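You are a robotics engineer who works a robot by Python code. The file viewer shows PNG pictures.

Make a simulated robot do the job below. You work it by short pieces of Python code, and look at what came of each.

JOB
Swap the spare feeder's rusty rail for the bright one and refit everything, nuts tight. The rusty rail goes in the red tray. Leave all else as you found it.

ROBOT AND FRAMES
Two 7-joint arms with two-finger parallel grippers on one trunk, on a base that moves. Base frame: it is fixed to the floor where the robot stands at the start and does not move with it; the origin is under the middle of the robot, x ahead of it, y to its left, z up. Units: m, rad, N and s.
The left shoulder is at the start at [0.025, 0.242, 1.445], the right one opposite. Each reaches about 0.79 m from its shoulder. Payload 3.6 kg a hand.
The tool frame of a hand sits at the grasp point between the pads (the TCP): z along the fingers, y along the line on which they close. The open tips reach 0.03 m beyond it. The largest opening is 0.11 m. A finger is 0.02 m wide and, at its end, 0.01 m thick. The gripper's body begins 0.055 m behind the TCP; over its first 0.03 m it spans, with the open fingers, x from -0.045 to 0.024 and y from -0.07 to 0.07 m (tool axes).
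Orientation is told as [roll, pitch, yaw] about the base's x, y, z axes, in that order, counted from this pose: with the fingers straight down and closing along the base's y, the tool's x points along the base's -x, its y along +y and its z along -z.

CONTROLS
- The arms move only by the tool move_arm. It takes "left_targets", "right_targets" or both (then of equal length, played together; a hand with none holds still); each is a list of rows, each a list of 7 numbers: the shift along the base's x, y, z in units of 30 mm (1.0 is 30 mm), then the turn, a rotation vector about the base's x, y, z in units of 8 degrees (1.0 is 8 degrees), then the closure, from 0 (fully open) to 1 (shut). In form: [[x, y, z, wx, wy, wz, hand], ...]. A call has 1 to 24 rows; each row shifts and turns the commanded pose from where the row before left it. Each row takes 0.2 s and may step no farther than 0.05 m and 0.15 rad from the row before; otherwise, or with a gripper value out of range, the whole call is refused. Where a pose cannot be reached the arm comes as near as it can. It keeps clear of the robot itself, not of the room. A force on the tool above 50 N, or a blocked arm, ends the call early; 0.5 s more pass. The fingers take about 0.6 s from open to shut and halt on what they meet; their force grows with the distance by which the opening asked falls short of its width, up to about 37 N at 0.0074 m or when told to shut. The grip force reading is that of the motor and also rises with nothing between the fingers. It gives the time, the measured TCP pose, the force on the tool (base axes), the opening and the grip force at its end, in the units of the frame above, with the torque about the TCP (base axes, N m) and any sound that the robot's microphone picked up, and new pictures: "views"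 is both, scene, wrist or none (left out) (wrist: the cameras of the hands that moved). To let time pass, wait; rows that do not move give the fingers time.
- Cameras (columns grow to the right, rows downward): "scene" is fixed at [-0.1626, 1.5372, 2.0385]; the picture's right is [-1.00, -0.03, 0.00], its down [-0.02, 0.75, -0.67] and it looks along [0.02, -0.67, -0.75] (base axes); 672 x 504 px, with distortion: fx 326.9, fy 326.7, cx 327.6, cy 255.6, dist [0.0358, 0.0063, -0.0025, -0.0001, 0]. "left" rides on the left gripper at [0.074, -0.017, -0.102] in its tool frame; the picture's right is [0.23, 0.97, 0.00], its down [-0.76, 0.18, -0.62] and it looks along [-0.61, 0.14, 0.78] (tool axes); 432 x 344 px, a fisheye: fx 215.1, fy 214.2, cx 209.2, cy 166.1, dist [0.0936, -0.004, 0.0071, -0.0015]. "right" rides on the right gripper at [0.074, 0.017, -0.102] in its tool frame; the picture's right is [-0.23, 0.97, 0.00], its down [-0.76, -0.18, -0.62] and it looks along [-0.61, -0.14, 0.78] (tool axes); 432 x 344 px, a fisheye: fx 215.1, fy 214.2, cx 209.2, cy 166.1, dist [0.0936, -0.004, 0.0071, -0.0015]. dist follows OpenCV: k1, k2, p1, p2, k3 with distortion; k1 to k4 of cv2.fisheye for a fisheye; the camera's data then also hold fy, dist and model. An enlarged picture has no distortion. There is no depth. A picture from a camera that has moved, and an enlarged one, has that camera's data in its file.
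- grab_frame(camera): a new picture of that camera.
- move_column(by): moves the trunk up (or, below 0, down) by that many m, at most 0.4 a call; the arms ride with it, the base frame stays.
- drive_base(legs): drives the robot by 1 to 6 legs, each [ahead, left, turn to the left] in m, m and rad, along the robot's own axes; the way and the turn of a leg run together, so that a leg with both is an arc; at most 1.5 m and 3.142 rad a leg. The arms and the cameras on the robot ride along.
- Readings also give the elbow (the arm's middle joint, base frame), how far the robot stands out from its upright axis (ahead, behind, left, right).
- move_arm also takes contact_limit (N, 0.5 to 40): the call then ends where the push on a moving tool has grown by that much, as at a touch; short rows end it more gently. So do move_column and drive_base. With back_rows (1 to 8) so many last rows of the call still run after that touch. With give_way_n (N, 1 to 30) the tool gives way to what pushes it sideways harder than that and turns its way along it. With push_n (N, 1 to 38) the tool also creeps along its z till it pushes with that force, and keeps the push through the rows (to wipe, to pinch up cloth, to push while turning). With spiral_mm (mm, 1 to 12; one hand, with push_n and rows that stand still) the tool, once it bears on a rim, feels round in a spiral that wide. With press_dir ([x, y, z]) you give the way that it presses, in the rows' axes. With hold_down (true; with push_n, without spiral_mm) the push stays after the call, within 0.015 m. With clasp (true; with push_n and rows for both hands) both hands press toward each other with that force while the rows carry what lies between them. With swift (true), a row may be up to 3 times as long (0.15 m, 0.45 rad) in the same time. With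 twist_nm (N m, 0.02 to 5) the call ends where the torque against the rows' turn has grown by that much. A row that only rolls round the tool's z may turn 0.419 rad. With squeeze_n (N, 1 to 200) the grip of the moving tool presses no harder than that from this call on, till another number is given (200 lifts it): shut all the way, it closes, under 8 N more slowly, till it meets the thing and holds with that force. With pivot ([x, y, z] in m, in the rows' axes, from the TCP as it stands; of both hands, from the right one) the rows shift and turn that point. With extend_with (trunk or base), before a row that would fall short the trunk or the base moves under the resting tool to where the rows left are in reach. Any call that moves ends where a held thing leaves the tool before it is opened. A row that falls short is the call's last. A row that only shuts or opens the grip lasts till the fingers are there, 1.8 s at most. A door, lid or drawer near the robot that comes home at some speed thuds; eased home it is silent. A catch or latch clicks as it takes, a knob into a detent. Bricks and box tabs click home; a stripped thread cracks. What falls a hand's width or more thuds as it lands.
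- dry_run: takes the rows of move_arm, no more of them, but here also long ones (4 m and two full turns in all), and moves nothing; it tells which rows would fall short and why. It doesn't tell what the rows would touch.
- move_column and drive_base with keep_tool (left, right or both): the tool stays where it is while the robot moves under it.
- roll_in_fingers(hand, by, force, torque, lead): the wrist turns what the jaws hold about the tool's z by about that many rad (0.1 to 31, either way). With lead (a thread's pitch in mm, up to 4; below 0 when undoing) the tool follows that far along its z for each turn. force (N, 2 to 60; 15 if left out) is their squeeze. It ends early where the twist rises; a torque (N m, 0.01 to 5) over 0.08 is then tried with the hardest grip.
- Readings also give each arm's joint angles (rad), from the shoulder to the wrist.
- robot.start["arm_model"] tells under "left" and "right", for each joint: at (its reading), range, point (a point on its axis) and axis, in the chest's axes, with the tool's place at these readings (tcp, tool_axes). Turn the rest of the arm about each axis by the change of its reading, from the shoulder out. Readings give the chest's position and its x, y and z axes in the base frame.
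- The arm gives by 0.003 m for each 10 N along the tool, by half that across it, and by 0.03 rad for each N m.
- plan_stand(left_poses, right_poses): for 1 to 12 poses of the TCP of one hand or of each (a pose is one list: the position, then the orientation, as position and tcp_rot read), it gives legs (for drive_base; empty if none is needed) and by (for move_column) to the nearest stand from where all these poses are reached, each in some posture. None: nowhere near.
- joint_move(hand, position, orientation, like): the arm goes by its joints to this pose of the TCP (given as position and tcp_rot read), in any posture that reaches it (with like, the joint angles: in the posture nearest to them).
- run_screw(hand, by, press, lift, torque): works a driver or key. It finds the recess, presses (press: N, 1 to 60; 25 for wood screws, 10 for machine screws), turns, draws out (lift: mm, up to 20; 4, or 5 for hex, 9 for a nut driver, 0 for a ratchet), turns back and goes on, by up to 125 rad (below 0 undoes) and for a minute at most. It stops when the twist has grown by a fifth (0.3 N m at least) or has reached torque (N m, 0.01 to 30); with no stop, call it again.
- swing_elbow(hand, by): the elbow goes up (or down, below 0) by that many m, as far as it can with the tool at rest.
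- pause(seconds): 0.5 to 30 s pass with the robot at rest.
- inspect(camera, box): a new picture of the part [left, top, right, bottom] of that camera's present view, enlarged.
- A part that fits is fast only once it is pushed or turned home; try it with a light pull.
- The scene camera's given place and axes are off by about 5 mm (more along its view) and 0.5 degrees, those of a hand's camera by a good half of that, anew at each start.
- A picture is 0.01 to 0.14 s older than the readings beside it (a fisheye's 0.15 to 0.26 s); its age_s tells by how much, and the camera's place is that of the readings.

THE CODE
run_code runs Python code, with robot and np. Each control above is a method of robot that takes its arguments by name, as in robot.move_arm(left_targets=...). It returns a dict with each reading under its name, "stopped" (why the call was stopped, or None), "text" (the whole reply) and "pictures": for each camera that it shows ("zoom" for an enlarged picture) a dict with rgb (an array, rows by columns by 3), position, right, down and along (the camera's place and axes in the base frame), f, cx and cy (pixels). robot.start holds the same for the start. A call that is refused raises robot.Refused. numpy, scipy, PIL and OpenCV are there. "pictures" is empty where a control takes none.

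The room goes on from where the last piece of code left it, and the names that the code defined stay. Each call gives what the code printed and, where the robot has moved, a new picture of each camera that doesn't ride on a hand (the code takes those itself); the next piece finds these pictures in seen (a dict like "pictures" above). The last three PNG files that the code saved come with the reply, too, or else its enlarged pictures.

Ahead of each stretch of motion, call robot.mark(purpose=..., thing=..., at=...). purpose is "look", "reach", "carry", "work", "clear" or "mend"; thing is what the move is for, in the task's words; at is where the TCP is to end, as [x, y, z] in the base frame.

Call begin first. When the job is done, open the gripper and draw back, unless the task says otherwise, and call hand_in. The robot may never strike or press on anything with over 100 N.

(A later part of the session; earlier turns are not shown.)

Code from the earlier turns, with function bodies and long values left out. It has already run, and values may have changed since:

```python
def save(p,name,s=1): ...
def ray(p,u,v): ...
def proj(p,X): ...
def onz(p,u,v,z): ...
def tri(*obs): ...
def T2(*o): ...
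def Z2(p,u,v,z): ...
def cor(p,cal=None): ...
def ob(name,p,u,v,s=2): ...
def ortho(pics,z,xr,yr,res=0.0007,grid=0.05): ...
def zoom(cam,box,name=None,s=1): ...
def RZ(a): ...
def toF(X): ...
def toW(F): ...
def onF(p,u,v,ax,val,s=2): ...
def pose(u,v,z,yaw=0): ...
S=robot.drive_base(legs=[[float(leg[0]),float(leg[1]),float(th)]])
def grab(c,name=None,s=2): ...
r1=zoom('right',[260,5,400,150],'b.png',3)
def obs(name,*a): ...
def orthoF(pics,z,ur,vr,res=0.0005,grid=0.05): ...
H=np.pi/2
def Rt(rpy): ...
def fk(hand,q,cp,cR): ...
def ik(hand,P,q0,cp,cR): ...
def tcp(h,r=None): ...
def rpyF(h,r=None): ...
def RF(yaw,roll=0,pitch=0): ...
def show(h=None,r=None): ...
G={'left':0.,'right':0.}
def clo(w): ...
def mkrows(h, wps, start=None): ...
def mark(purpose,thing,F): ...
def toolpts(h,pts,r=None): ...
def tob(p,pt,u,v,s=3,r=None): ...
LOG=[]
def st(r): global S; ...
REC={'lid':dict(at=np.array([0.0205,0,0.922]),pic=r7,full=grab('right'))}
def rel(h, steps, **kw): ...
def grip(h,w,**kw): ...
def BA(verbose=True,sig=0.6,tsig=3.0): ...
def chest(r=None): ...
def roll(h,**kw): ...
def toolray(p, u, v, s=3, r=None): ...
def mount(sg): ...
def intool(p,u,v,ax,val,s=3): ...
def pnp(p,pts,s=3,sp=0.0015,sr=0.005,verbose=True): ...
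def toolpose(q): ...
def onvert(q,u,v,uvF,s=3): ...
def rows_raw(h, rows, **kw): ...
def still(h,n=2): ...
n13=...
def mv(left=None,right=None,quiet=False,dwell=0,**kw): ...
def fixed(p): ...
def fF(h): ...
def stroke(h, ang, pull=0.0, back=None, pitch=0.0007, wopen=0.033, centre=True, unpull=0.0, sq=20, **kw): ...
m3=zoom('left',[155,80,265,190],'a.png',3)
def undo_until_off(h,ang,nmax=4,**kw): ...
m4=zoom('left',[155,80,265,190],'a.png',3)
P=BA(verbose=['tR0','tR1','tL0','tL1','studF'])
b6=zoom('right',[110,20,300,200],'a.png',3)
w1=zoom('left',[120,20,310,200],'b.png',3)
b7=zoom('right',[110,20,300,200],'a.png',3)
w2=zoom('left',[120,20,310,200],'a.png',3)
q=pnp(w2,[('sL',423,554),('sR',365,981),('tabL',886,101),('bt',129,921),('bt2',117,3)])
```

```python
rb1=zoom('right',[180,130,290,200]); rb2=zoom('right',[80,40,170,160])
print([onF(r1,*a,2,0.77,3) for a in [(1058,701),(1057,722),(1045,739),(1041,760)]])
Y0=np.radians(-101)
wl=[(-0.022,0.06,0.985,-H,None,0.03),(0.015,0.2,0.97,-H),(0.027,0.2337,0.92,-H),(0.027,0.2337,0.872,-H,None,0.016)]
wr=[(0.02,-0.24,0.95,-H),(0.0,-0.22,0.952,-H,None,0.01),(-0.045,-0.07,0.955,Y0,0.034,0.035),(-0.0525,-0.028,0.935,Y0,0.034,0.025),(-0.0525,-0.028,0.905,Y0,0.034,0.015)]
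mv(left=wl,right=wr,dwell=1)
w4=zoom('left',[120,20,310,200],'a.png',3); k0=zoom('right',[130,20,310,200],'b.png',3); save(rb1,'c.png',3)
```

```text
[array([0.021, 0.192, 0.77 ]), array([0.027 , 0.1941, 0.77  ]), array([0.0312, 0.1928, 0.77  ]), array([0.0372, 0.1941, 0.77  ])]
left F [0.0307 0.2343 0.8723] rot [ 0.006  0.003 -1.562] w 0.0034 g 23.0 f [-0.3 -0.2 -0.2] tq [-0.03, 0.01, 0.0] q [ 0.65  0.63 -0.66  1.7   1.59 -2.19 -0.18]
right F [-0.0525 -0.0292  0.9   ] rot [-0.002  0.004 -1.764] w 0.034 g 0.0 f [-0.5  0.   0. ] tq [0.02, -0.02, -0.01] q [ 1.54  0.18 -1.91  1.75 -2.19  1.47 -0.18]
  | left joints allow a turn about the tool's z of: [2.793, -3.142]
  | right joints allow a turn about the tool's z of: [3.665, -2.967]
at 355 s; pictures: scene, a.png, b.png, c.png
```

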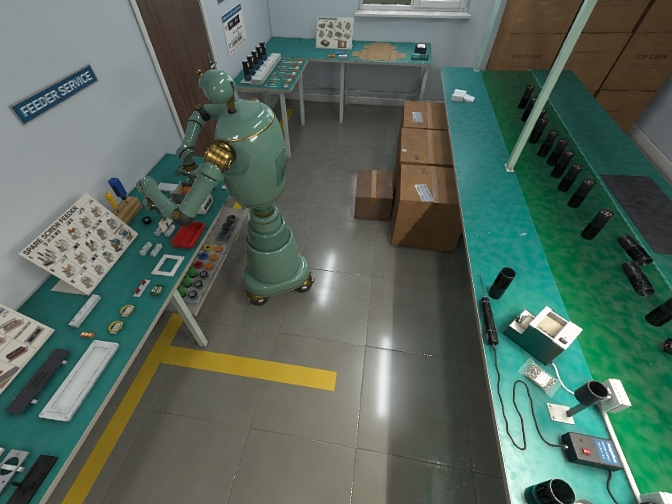

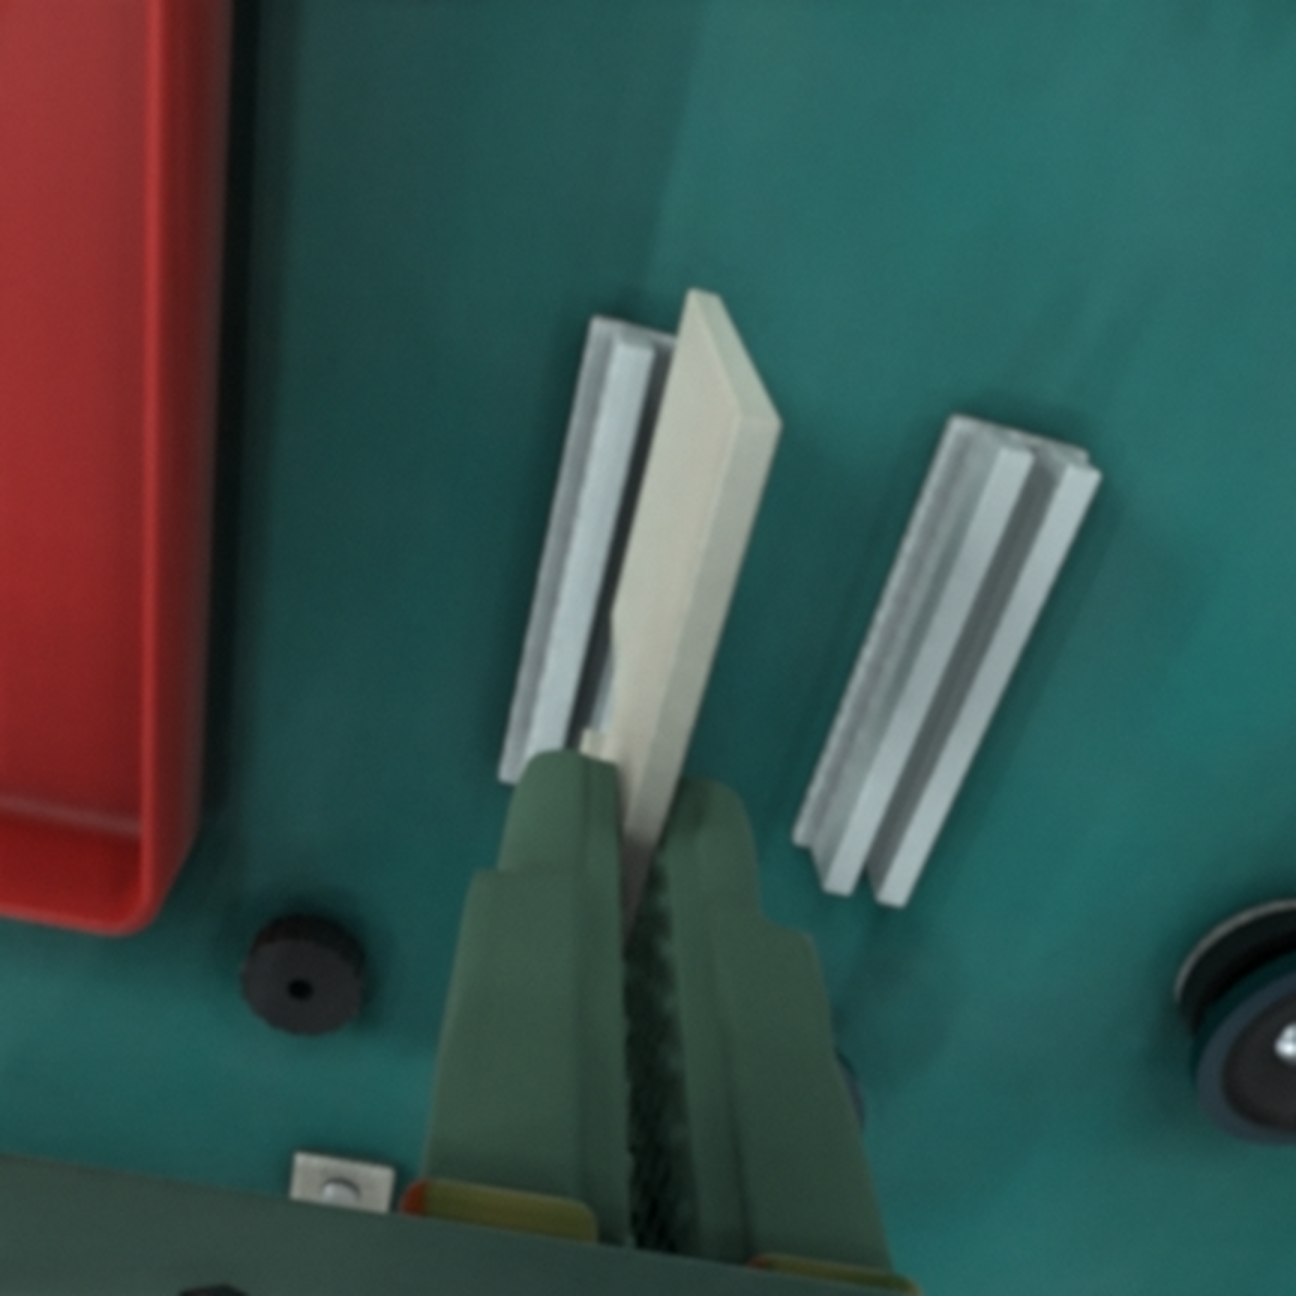

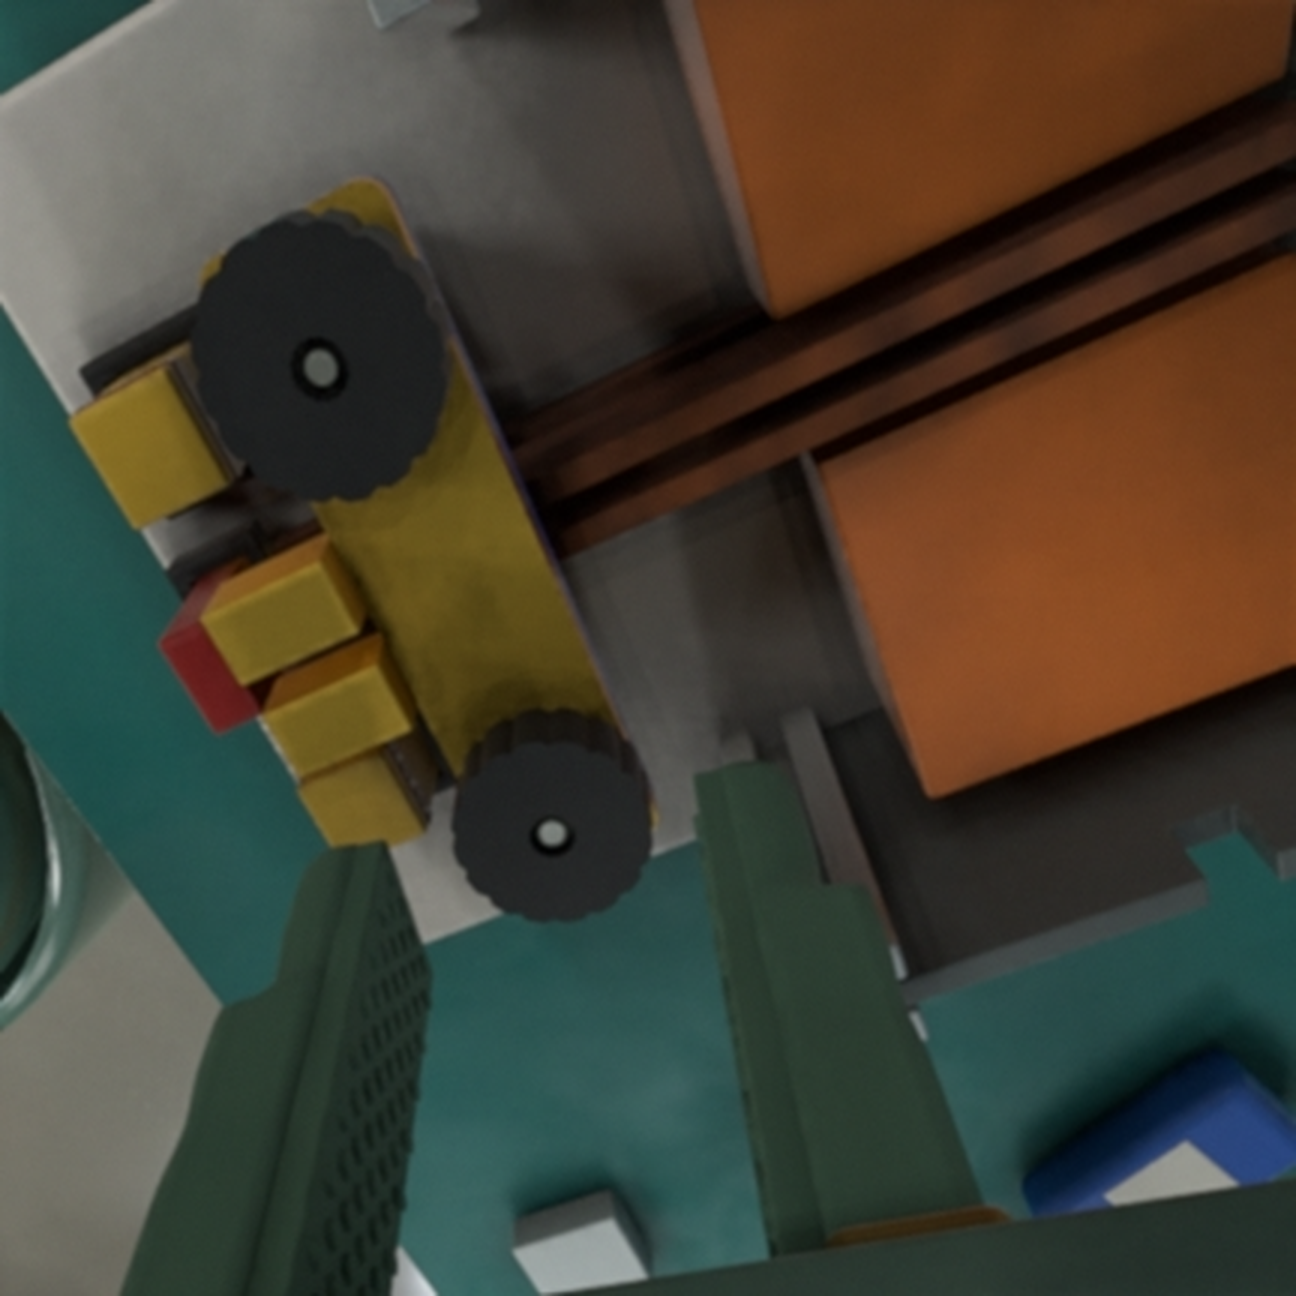

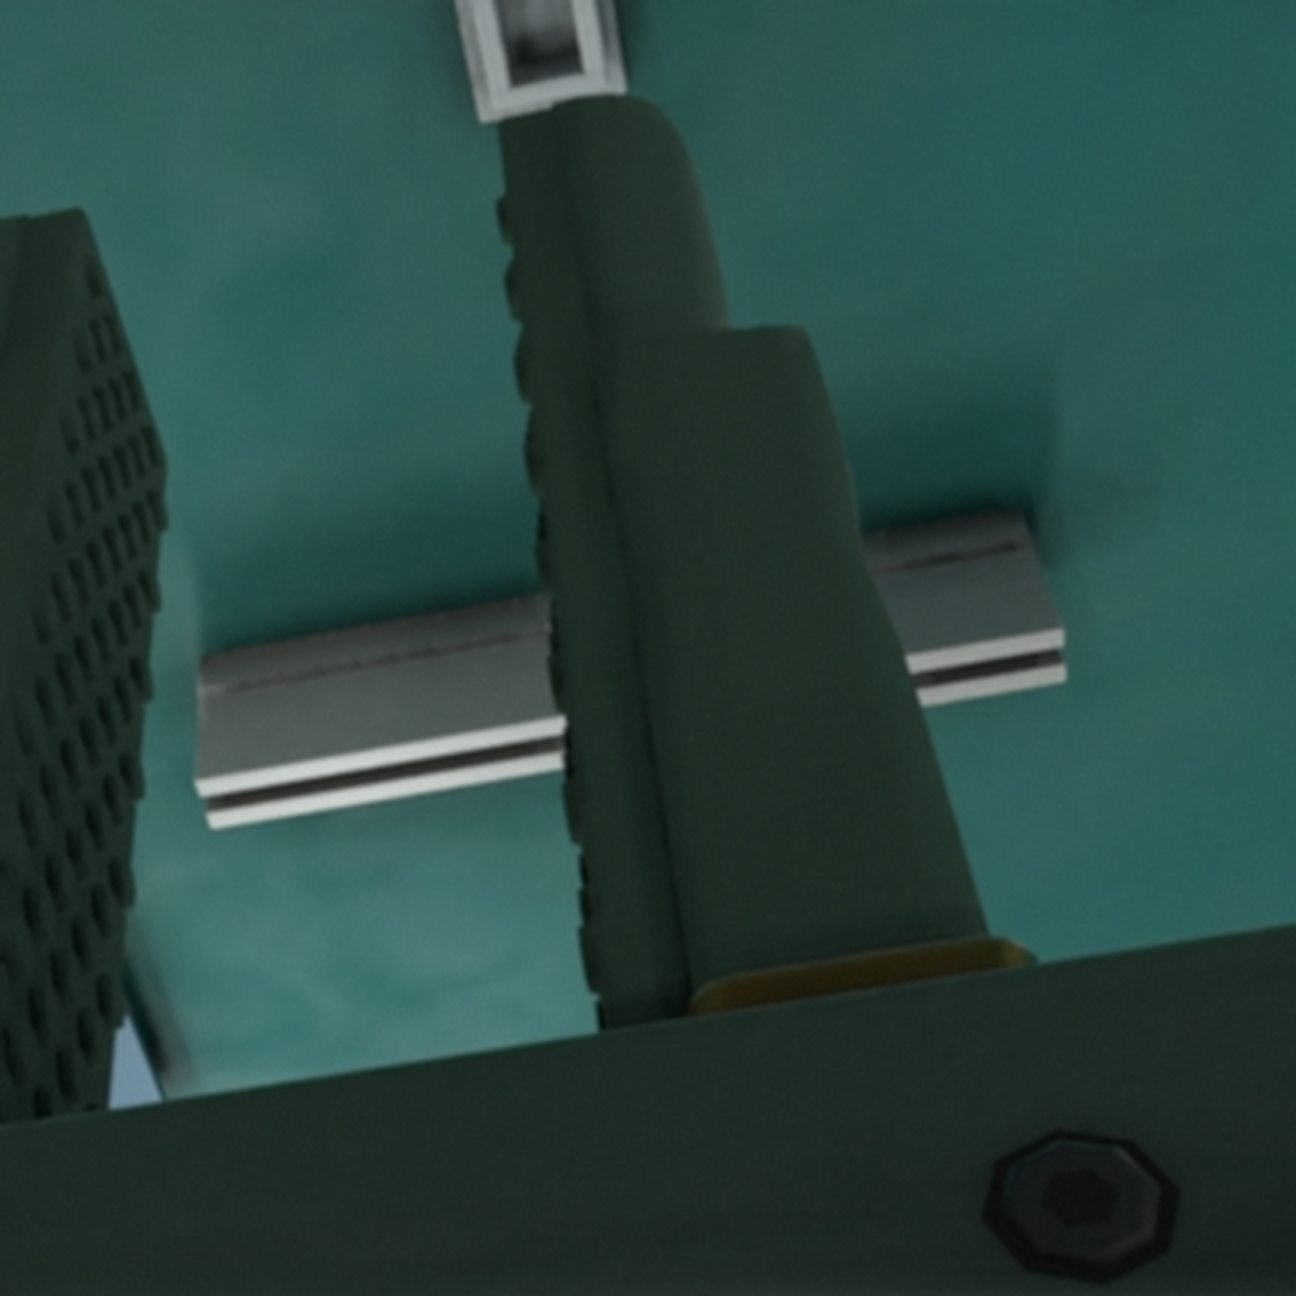

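```python
for r in LOG[-6:]: print(r['time'],r['chest position'],r['robot x, y, heading'])
print(tri((cor(w4),(824+.5)/3-.5,(892+.5)/3-.5),(fixed(r1),(970+.5)/3-.5,(905+.5)/3-.5)))
zt=tcp('left')[0][2]
for nm,a,z in [('bar',(616,341),0.771),('bar in',(653,350),0.771),('bar in',(565,735),0.771),('bar2 in',(592,710),0.771),('rear a',(1001,447),0.771),('rear b',(1032,454),0.771),('rear c',(1069,464),0.771),('rear d',(1101,471),0.771),('rear b',(851,895),0.771),('rear c',(877,903),0.771),('foot',(593,316),0.753),('foot',(499,779),0.753),
  ('wall bot a',(690,288),zt-0.083),('wall bot b',(716,294),zt-0.083),('wall top a',(741,416),zt-0.013),('wall top b',(781,423),zt-0.013),('notch',(611,612),zt-0.083),('notch2',(584,730),zt-0.083),('nut',(301,989),0.7635)]:
    print(nm,onF(w4,*a,2,z,3))
q=pnp(k0,[('sL',321,368),('sR',552,833),('yFL',201,616),('yFR',299,779),('redFR',216,733)]); print(toolpose(q))
```

```text
343.8 [0.3202, 0.0211, 1.2419] [0.2824, 0.0249, -0.131]
344.6 [0.3202, 0.0211, 1.2419] [0.2823, 0.0249, -0.131]
346.3 [0.3201, 0.021, 1.2419] [0.2823, 0.025, -0.131]
347.9 [0.3201, 0.0211, 1.2419] [0.2823, 0.025, -0.131]
351.9 [0.3201, 0.0207, 1.2413] [0.2823, 0.0249, -0.131]
355.1 [0.3187, 0.021, 1.2409] [0.2823, 0.0249, -0.131]
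(array([0.8206, 0.1799, 0.7683]), [0.001, 0.001])
bar [0.021  0.2748 0.771 ]
bar in [0.0264 0.2749 0.771 ]
bar in [0.0266 0.2147 0.771 ]
bar2 in [0.0302 0.2202 0.771 ]
rear a [0.0805 0.2745 0.771 ]
rear b [0.0855 0.2747 0.771 ]
rear c [0.0915 0.2747 0.771 ]
rear d [0.0967 0.2749 0.771 ]
rear b [0.0863 0.1956 0.771 ]
rear c [0.0918 0.195  0.771 ]
foot [0.0177 0.2746 0.753 ]
foot [0.0176 0.1949 0.753 ]
wall bot a [0.0278 0.2853 0.7893]
wall bot b [0.0312 0.2854 0.7893]
wall top a [0.0277 0.2848 0.8593]
wall top b [0.0311 0.2851 0.8593]
notch [0.0277 0.2433 0.7893]
notch2 [0.0279 0.2244 0.7893]
nut [-0.0142  0.1441  0.7635]
pnp res [0.5 0.3 0.5 0.9 0.5] d [ 0.5  1.5 -0.9 -1.1 -0.3  0.9]
(array([-0.0532, -0.0298,  0.8995]), array([-0.0017,  0.0032, -1.7604]))
at 355 s; pictures: none, as the robot has not moved
```

```python
rows_raw('left',[(-0.0005,0.0005,-0.01,0,0,0,1)]+[(0,0,-0.006,0,0,0,1)]*5,contact_limit=3)
w5=zoom('left',[120,20,310,200],'a.png',3)
mark('reach','right front nut',[-0.0525,-0.028,0.8865])
o=clo(0.032)
rows_raw('right',[(0.0002,0.0018,-0.007,0.001,-0.003,0,o),(0,0,-0.0055,0,0,0,o),(0,0,0,0,0,0,o),(0,0,0,0,0,0,o)])
k1=zoom('right',[130,20,310,200],'b.png',3)
```

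```text
left F [0.0299 0.2354 0.8374] rot [ 0.003  0.003 -1.566] w 0.0034 g 22.3 f [-0.2  0.2 -0.9] tq [-0.02, 0.02, 0.02] q [ 0.6   0.6  -0.66  1.62  1.46 -2.08 -0.29]
STOPPED stopped in row 6 (left hand): the force on the tool changed by as much as was asked; the commanded pose now lies on the row's line, as far along as the tool got
  | left joints allow a turn about the tool's z of: [2.618, -3.316]
  | stopped in row 6 (left hand): the force on the tool changed by as much as was asked; the commanded pose now lies on the row's line, as far along as the tool got
right F [-0.0521 -0.0276  0.8877] rot [-0.004  0.002 -1.764] w 0.0323 g 0.0 f [ 0.9 -0.4 -0.9] tq [-0.03, 0.01, -0.03] q [ 1.52  0.17 -1.92  1.72 -2.2   1.45 -0.19]
  | right joints allow a turn about the tool's z of: [3.665, -2.967]
at 358 s; pictures: scene, a.png, b.png
```

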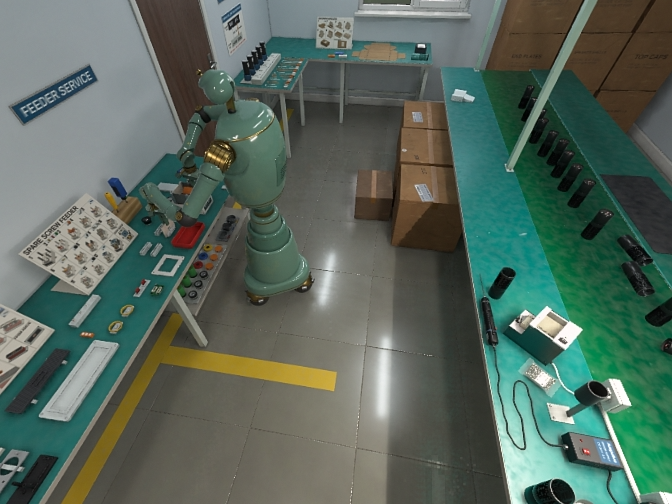

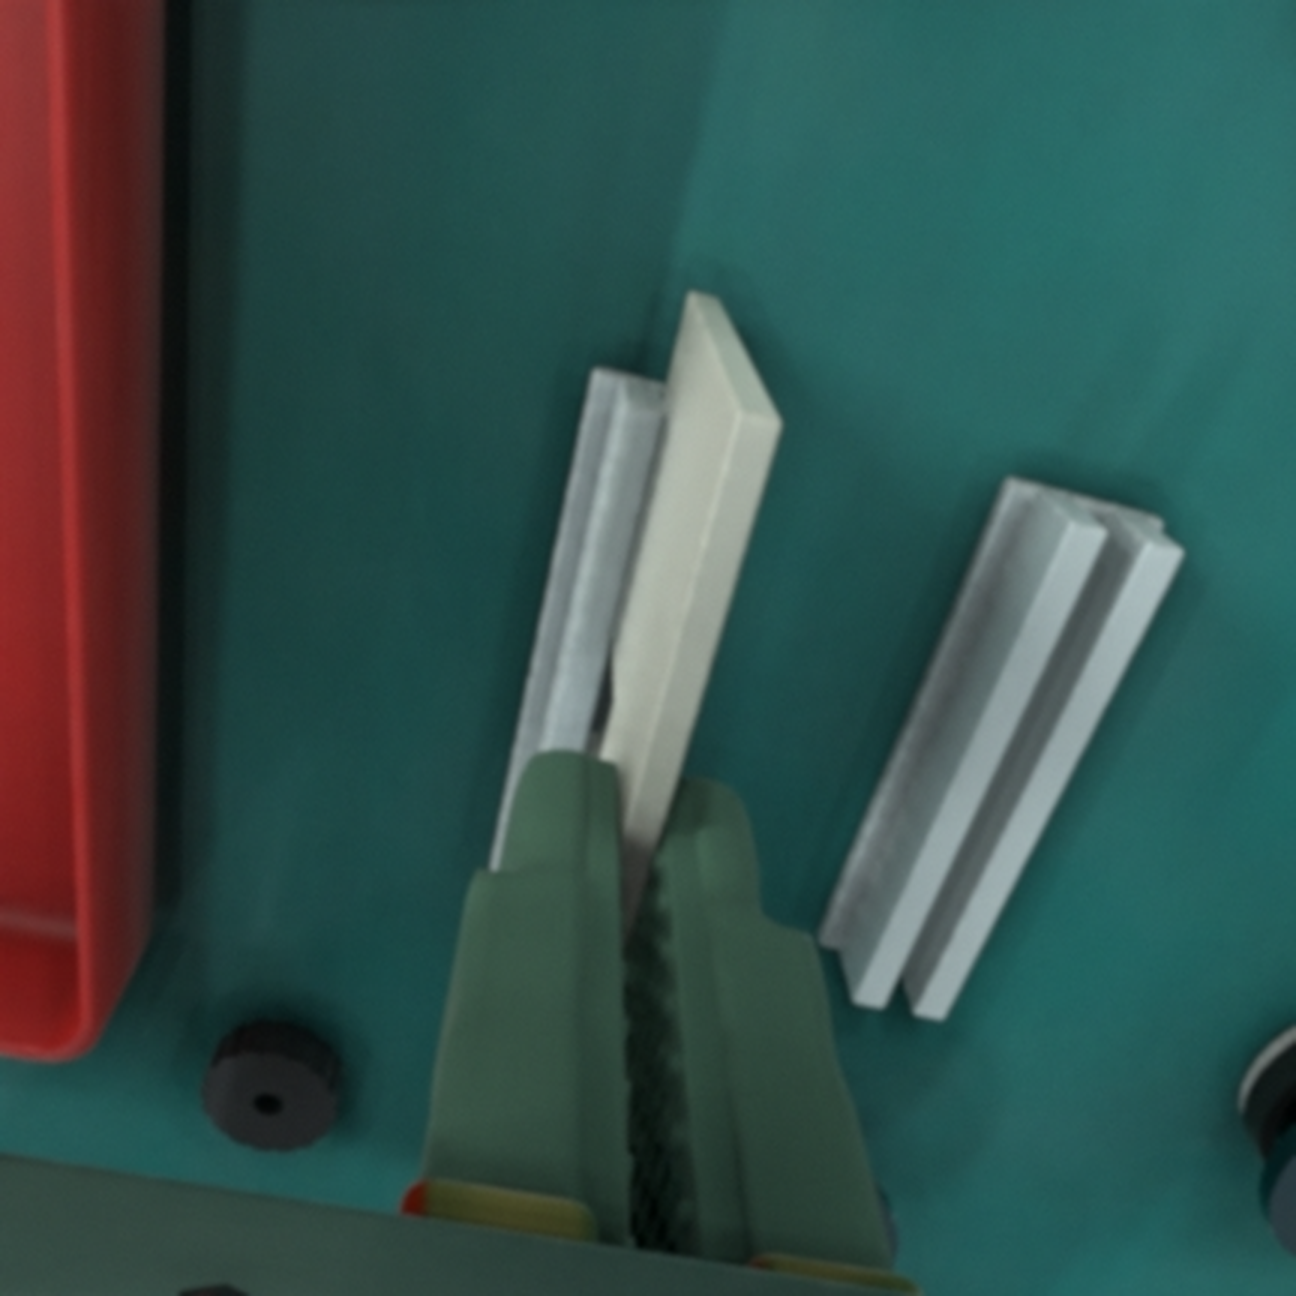

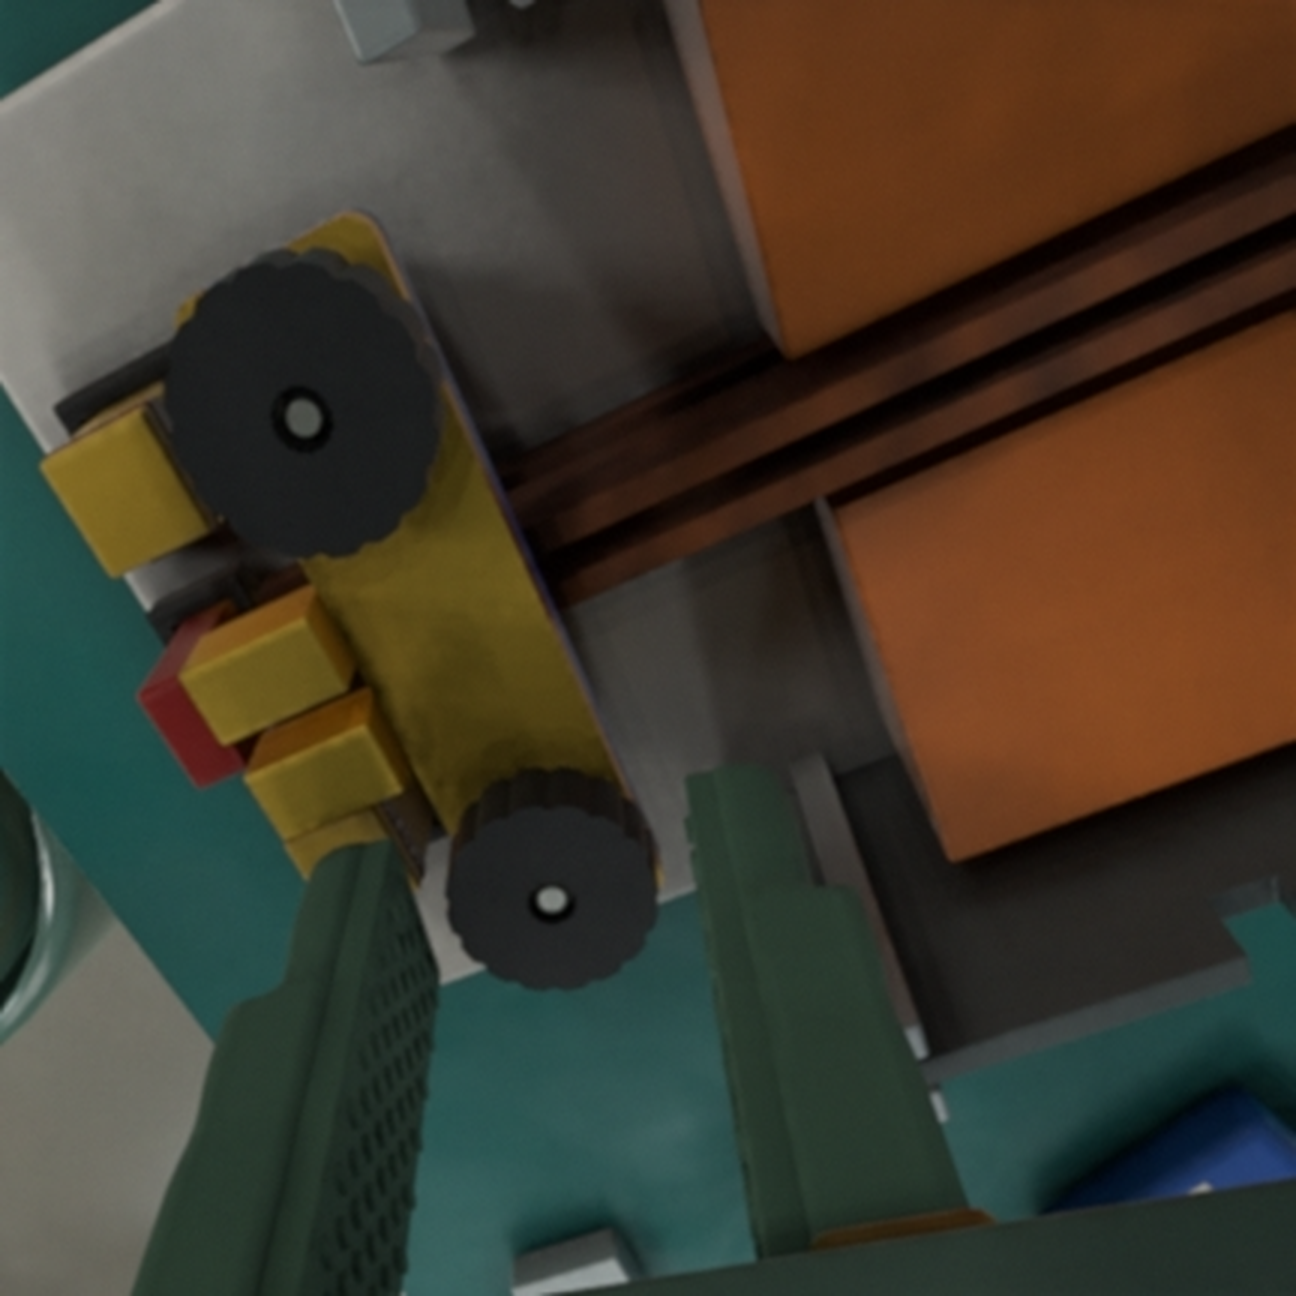

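```python
REC['wall'].update(park=np.array([0.0295,0.2352,0.8372]),parkpic=w5)
mark('clear','front wall',[0.0295,0.235,0.92])
rel('left',[(0,0,-0.0005,0,None,1)],quiet=True); grip('left',0.028)
w6=zoom('left',[120,20,310,200],'a.png',3); REC['wall']['parkopen']=w6
q=pnp(k1,[('sL',303,417),('sR',552,899),('yFL',179,678),('yFR',284,842),('redFR',198,788)]); print(toolpose(q))
print(intool(k1,552,899,2,0.0265), 'nut top', onvert(q,552,902,toF(P['sR'])[:2]), onF(q,447,895,2,0.8615,3),onF(q,659,895,2,0.8615,3))
```

```text
left F [0.0277 0.2357 0.8361] rot [ 0.004  0.002 -1.565] w 0.0285 g 0.1 f [ 0.1 -0.4  0.8] tq [-0.02, 0.01, -0.04] q [ 0.6   0.6  -0.66  1.63  1.46 -2.07 -0.29]
  | left joints allow a turn about the tool's z of: [2.618, -3.316]
pnp res [0.9 0.6 1.5 0.8 0.7] d [ 1.2  1.9  0.8 -1.4 -0.5  0.6]
(array([-0.0527, -0.028 ,  0.8866]), array([-0.0011,  0.0012, -1.763 ]))
[-0.0001 -0.      0.0265] nut top [-0.0526 -0.028   0.8609] [-0.0631 -0.0219  0.8615] [-0.0409 -0.0318  0.8615]
at 359 s; pictures: scene, a.png
```

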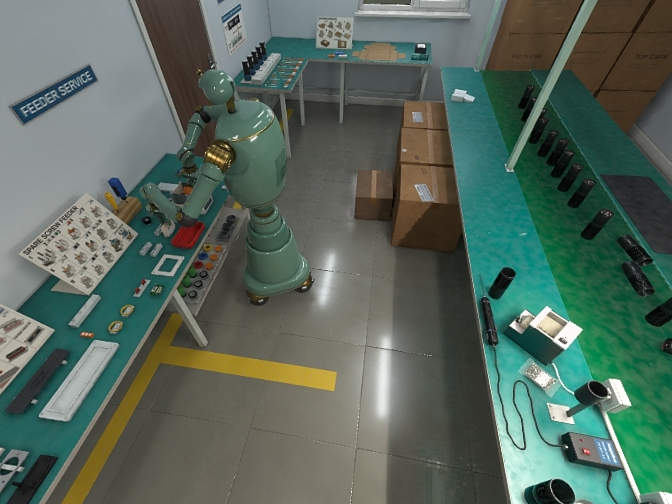

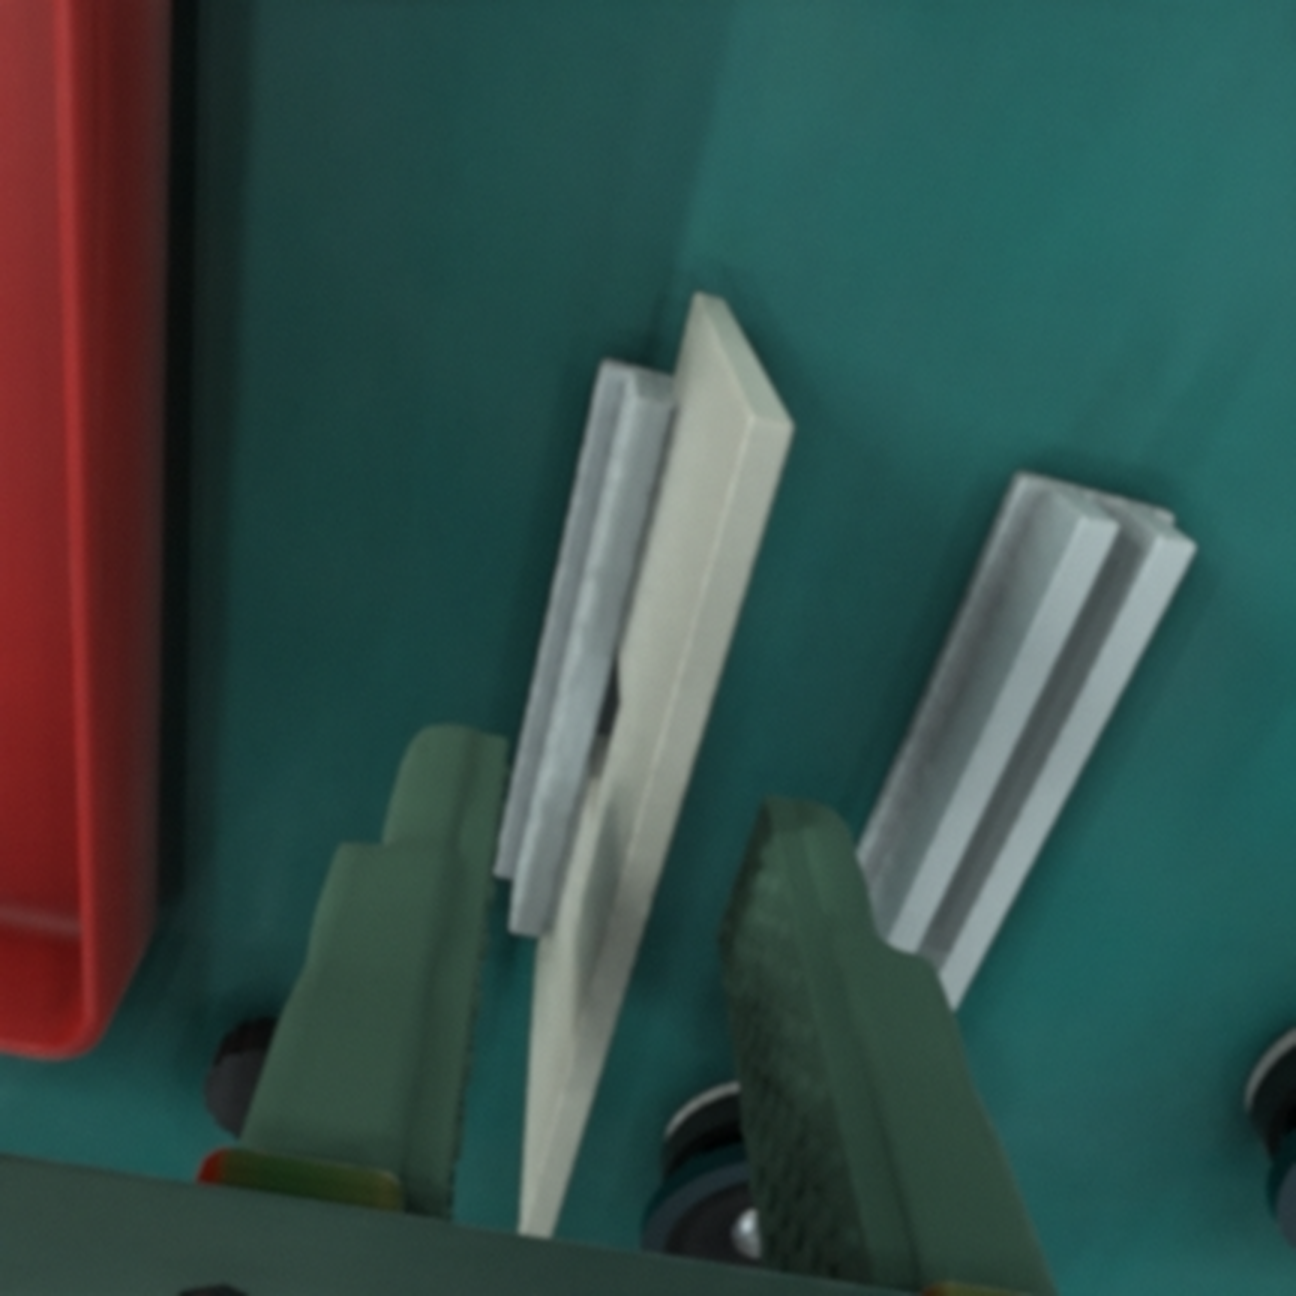

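```python
mv(left=[(None,None,0.89,None,None,0.027),(-0.02,0.24,0.95,-H)],quiet=True)
mark('work','right front nut',[-0.0525,-0.028,0.89])
grip('right',0,squeeze_n=30)
rows_raw('right',[(0,0,0,0,0,0.025,1)]*2+still('right',3))
rows_raw('right',[(0,0,0.00004,0,0,0.39,1)]*5+still('right',2))
k2=zoom('right',[160,80,270,190],'a.png',3)
```

```text
right F [-0.0516 -0.0275  0.8867] rot [ 0.002  0.004 -1.764] w 0.0235 g 29.1 f [-2.  -0.1 -0.4] tq [0.01, -0.1, -0.01] q [ 1.52  0.17 -1.92  1.72 -2.21  1.45 -0.18]
  | right joints allow a turn about the tool's z of: [3.665, -2.967]
right F [-0.0517 -0.0274  0.8867] rot [ 0.005  0.004 -1.712] w 0.0235 g 28.6 f [-3.6 -0.9  0.2] tq [-0.04, -0.13, -0.07] q [ 1.53  0.17 -1.93  1.73 -2.21  1.44 -0.22]
  | right joints allow a turn about the tool's z of: [3.665, -2.967]
right F [-0.0536 -0.0285  0.8882] rot [0.    0.006 0.235] w 0.0235 g 29.4 f [-1.8 -3.3  1.3] tq [-0.03, 0.09, 0.01] q [ 1.72  0.07 -2.15  1.72 -1.92  1.16 -2.05]
  | right joints allow a turn about the tool's z of: [5.585, -0.873]
at 364 s; pictures: scene, a.png
```

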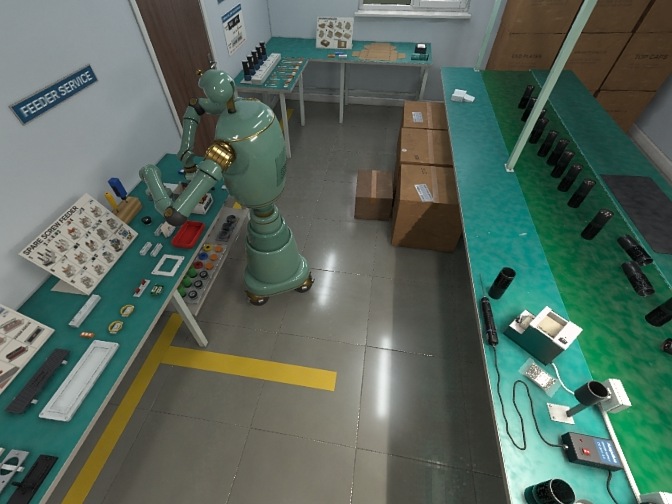

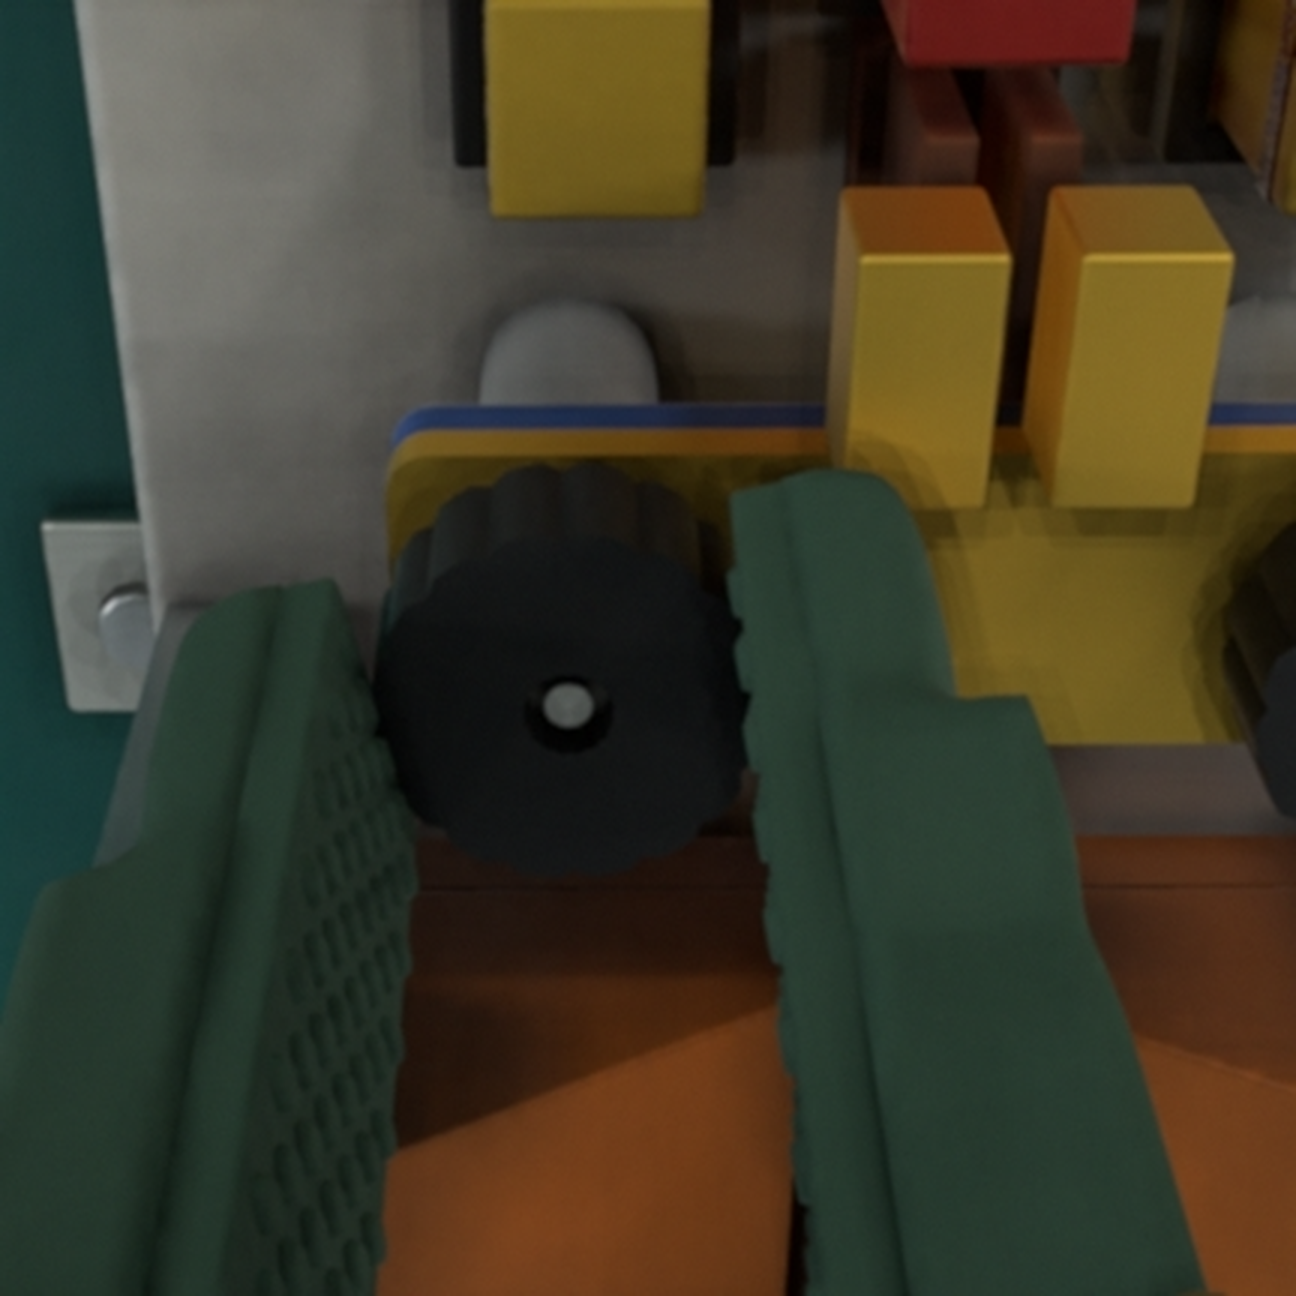

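```python
for i in range(11):
    stroke('right',2.0,pitch=0,wopen=0.031)
    if S['stopped'] or np.abs(fF('right')).max()>12: break
k3=zoom('right',[160,80,270,190],'a.png',3)
```

```text
grip [-1.4 -1.4  1.5] [-0.0507 -0.0284  0.888 ] -> end [ 3.6 -4.   2.8] [-0.0505 -0.0281  0.8882] yaw 0.24 tq [-0.01, -0.06, -0.04] w 0.0238  []
grip [1.7 0.  1.7] [-0.0508 -0.0283  0.8877] -> end [0.5 3.8 1.8] [-0.0505 -0.0282  0.8878] yaw 0.25 tq [0.01, -0.01, -0.06] w 0.024  []
grip [-0.6 -0.4  1.4] [-0.0507 -0.0282  0.8879] -> end [1.7 1.2 0.8] [-0.0508 -0.0282  0.888 ] yaw 0.24 tq [0.13, -0.04, 0.02] w 0.0241  []
grip [-2.2 -1.3 -0.4] [-0.0523 -0.0267  0.8866] -> end [-3.6 -1.3  0.2] [-0.0522 -0.0269  0.8867] yaw 0.24 tq [0.05, 0.05, 0.02] w 0.0237  []
grip [-1.8 -2.9  0.6] [-0.0524 -0.0266  0.8866] -> end [-1.7 -3.8 -0.5] [-0.0524 -0.0268  0.8869] yaw 0.24 tq [0.04, 0.06, -0.02] w 0.0237  []
grip [-0.8 -0.4  0.5] [-0.0524 -0.0283  0.8875] -> end [-1.2  2.4 -0.5] [-0.0524 -0.0286  0.8877] yaw 0.24 tq [0.05, -0.01, -0.02] w 0.0238  []
grip [-1.3 -0.5 -0.5] [-0.0523 -0.0283  0.8877] -> end [-3.2 -0.9  0.2] [-0.0524 -0.0286  0.8879] yaw 0.24 tq [-0.03, 0.07, -0.02] w 0.0239  []
grip [ 0.7 -0.   1.7] [-0.0516 -0.0274  0.8881] -> end [ 2.  -0.6  4.2] [-0.0518 -0.0277  0.8883] yaw 0.25 tq [0.02, 0.0, -0.03] w 0.0241  []
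grip [-0.8 -0.2  1.3] [-0.0515 -0.0273  0.888 ] -> end [-2.2 -1.4  1.7] [-0.052  -0.0275  0.8882] yaw 0.24 tq [0.0, 0.01, 0.01] w 0.024  []
grip [-0.9 -1.   1.8] [-0.0522 -0.0273  0.8877] -> end [1.6 1.  1.2] [-0.0525 -0.0276  0.8879] yaw 0.24 tq [-0.02, -0.01, -0.04] w 0.0237  []
grip [ 1.4  0.5 -0.3] [-0.0512 -0.0266  0.8868] -> end [-1.2 -1.1 -0.9] [-0.0515 -0.0278  0.887 ] yaw 0.24 tq [-0.05, 0.01, -0.03] w 0.0237  []
at 413 s; pictures: scene, a.png
```

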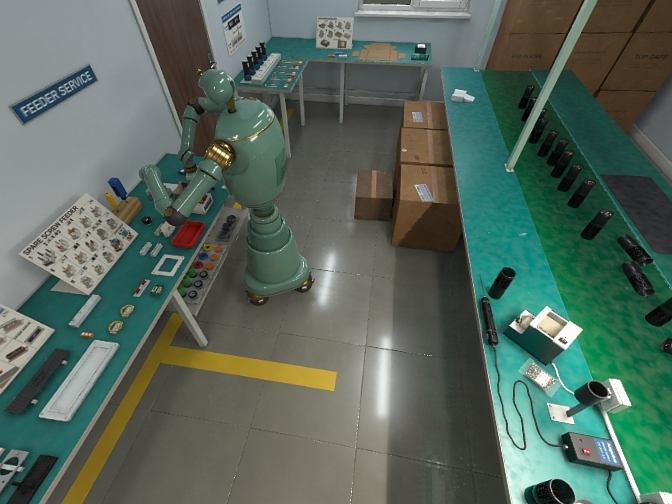

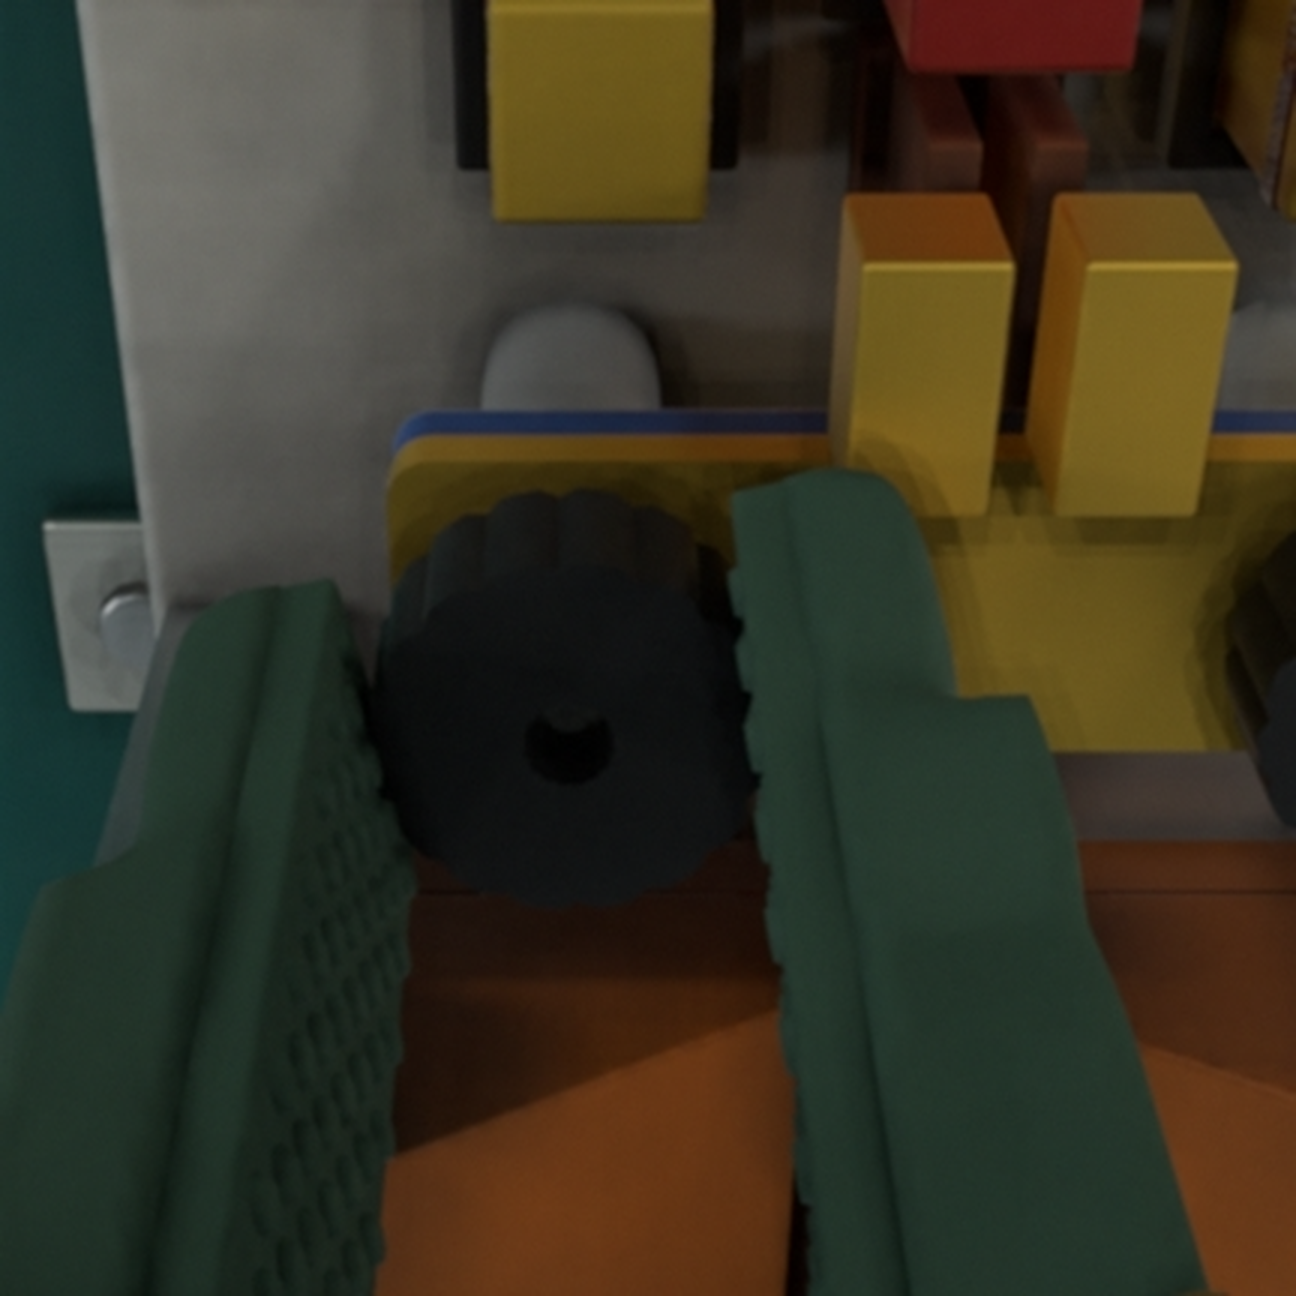

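```python
off=undo_until_off('right',2.0,nmax=4,pitch=0,wopen=0.031); print(off)
k4=zoom('right',[160,80,270,190],'a.png',3)
```

```text
grip [ 0.3 -1.1  1.2] [-0.0526 -0.028   0.8891] -> end [ 0.8 -1.6  0.1] [-0.0524 -0.0283  0.8918] yaw 0.24 tq [0.01, 0.01, 0.0] w 0.0239  []
True
at 417 s; pictures: scene, a.png
```

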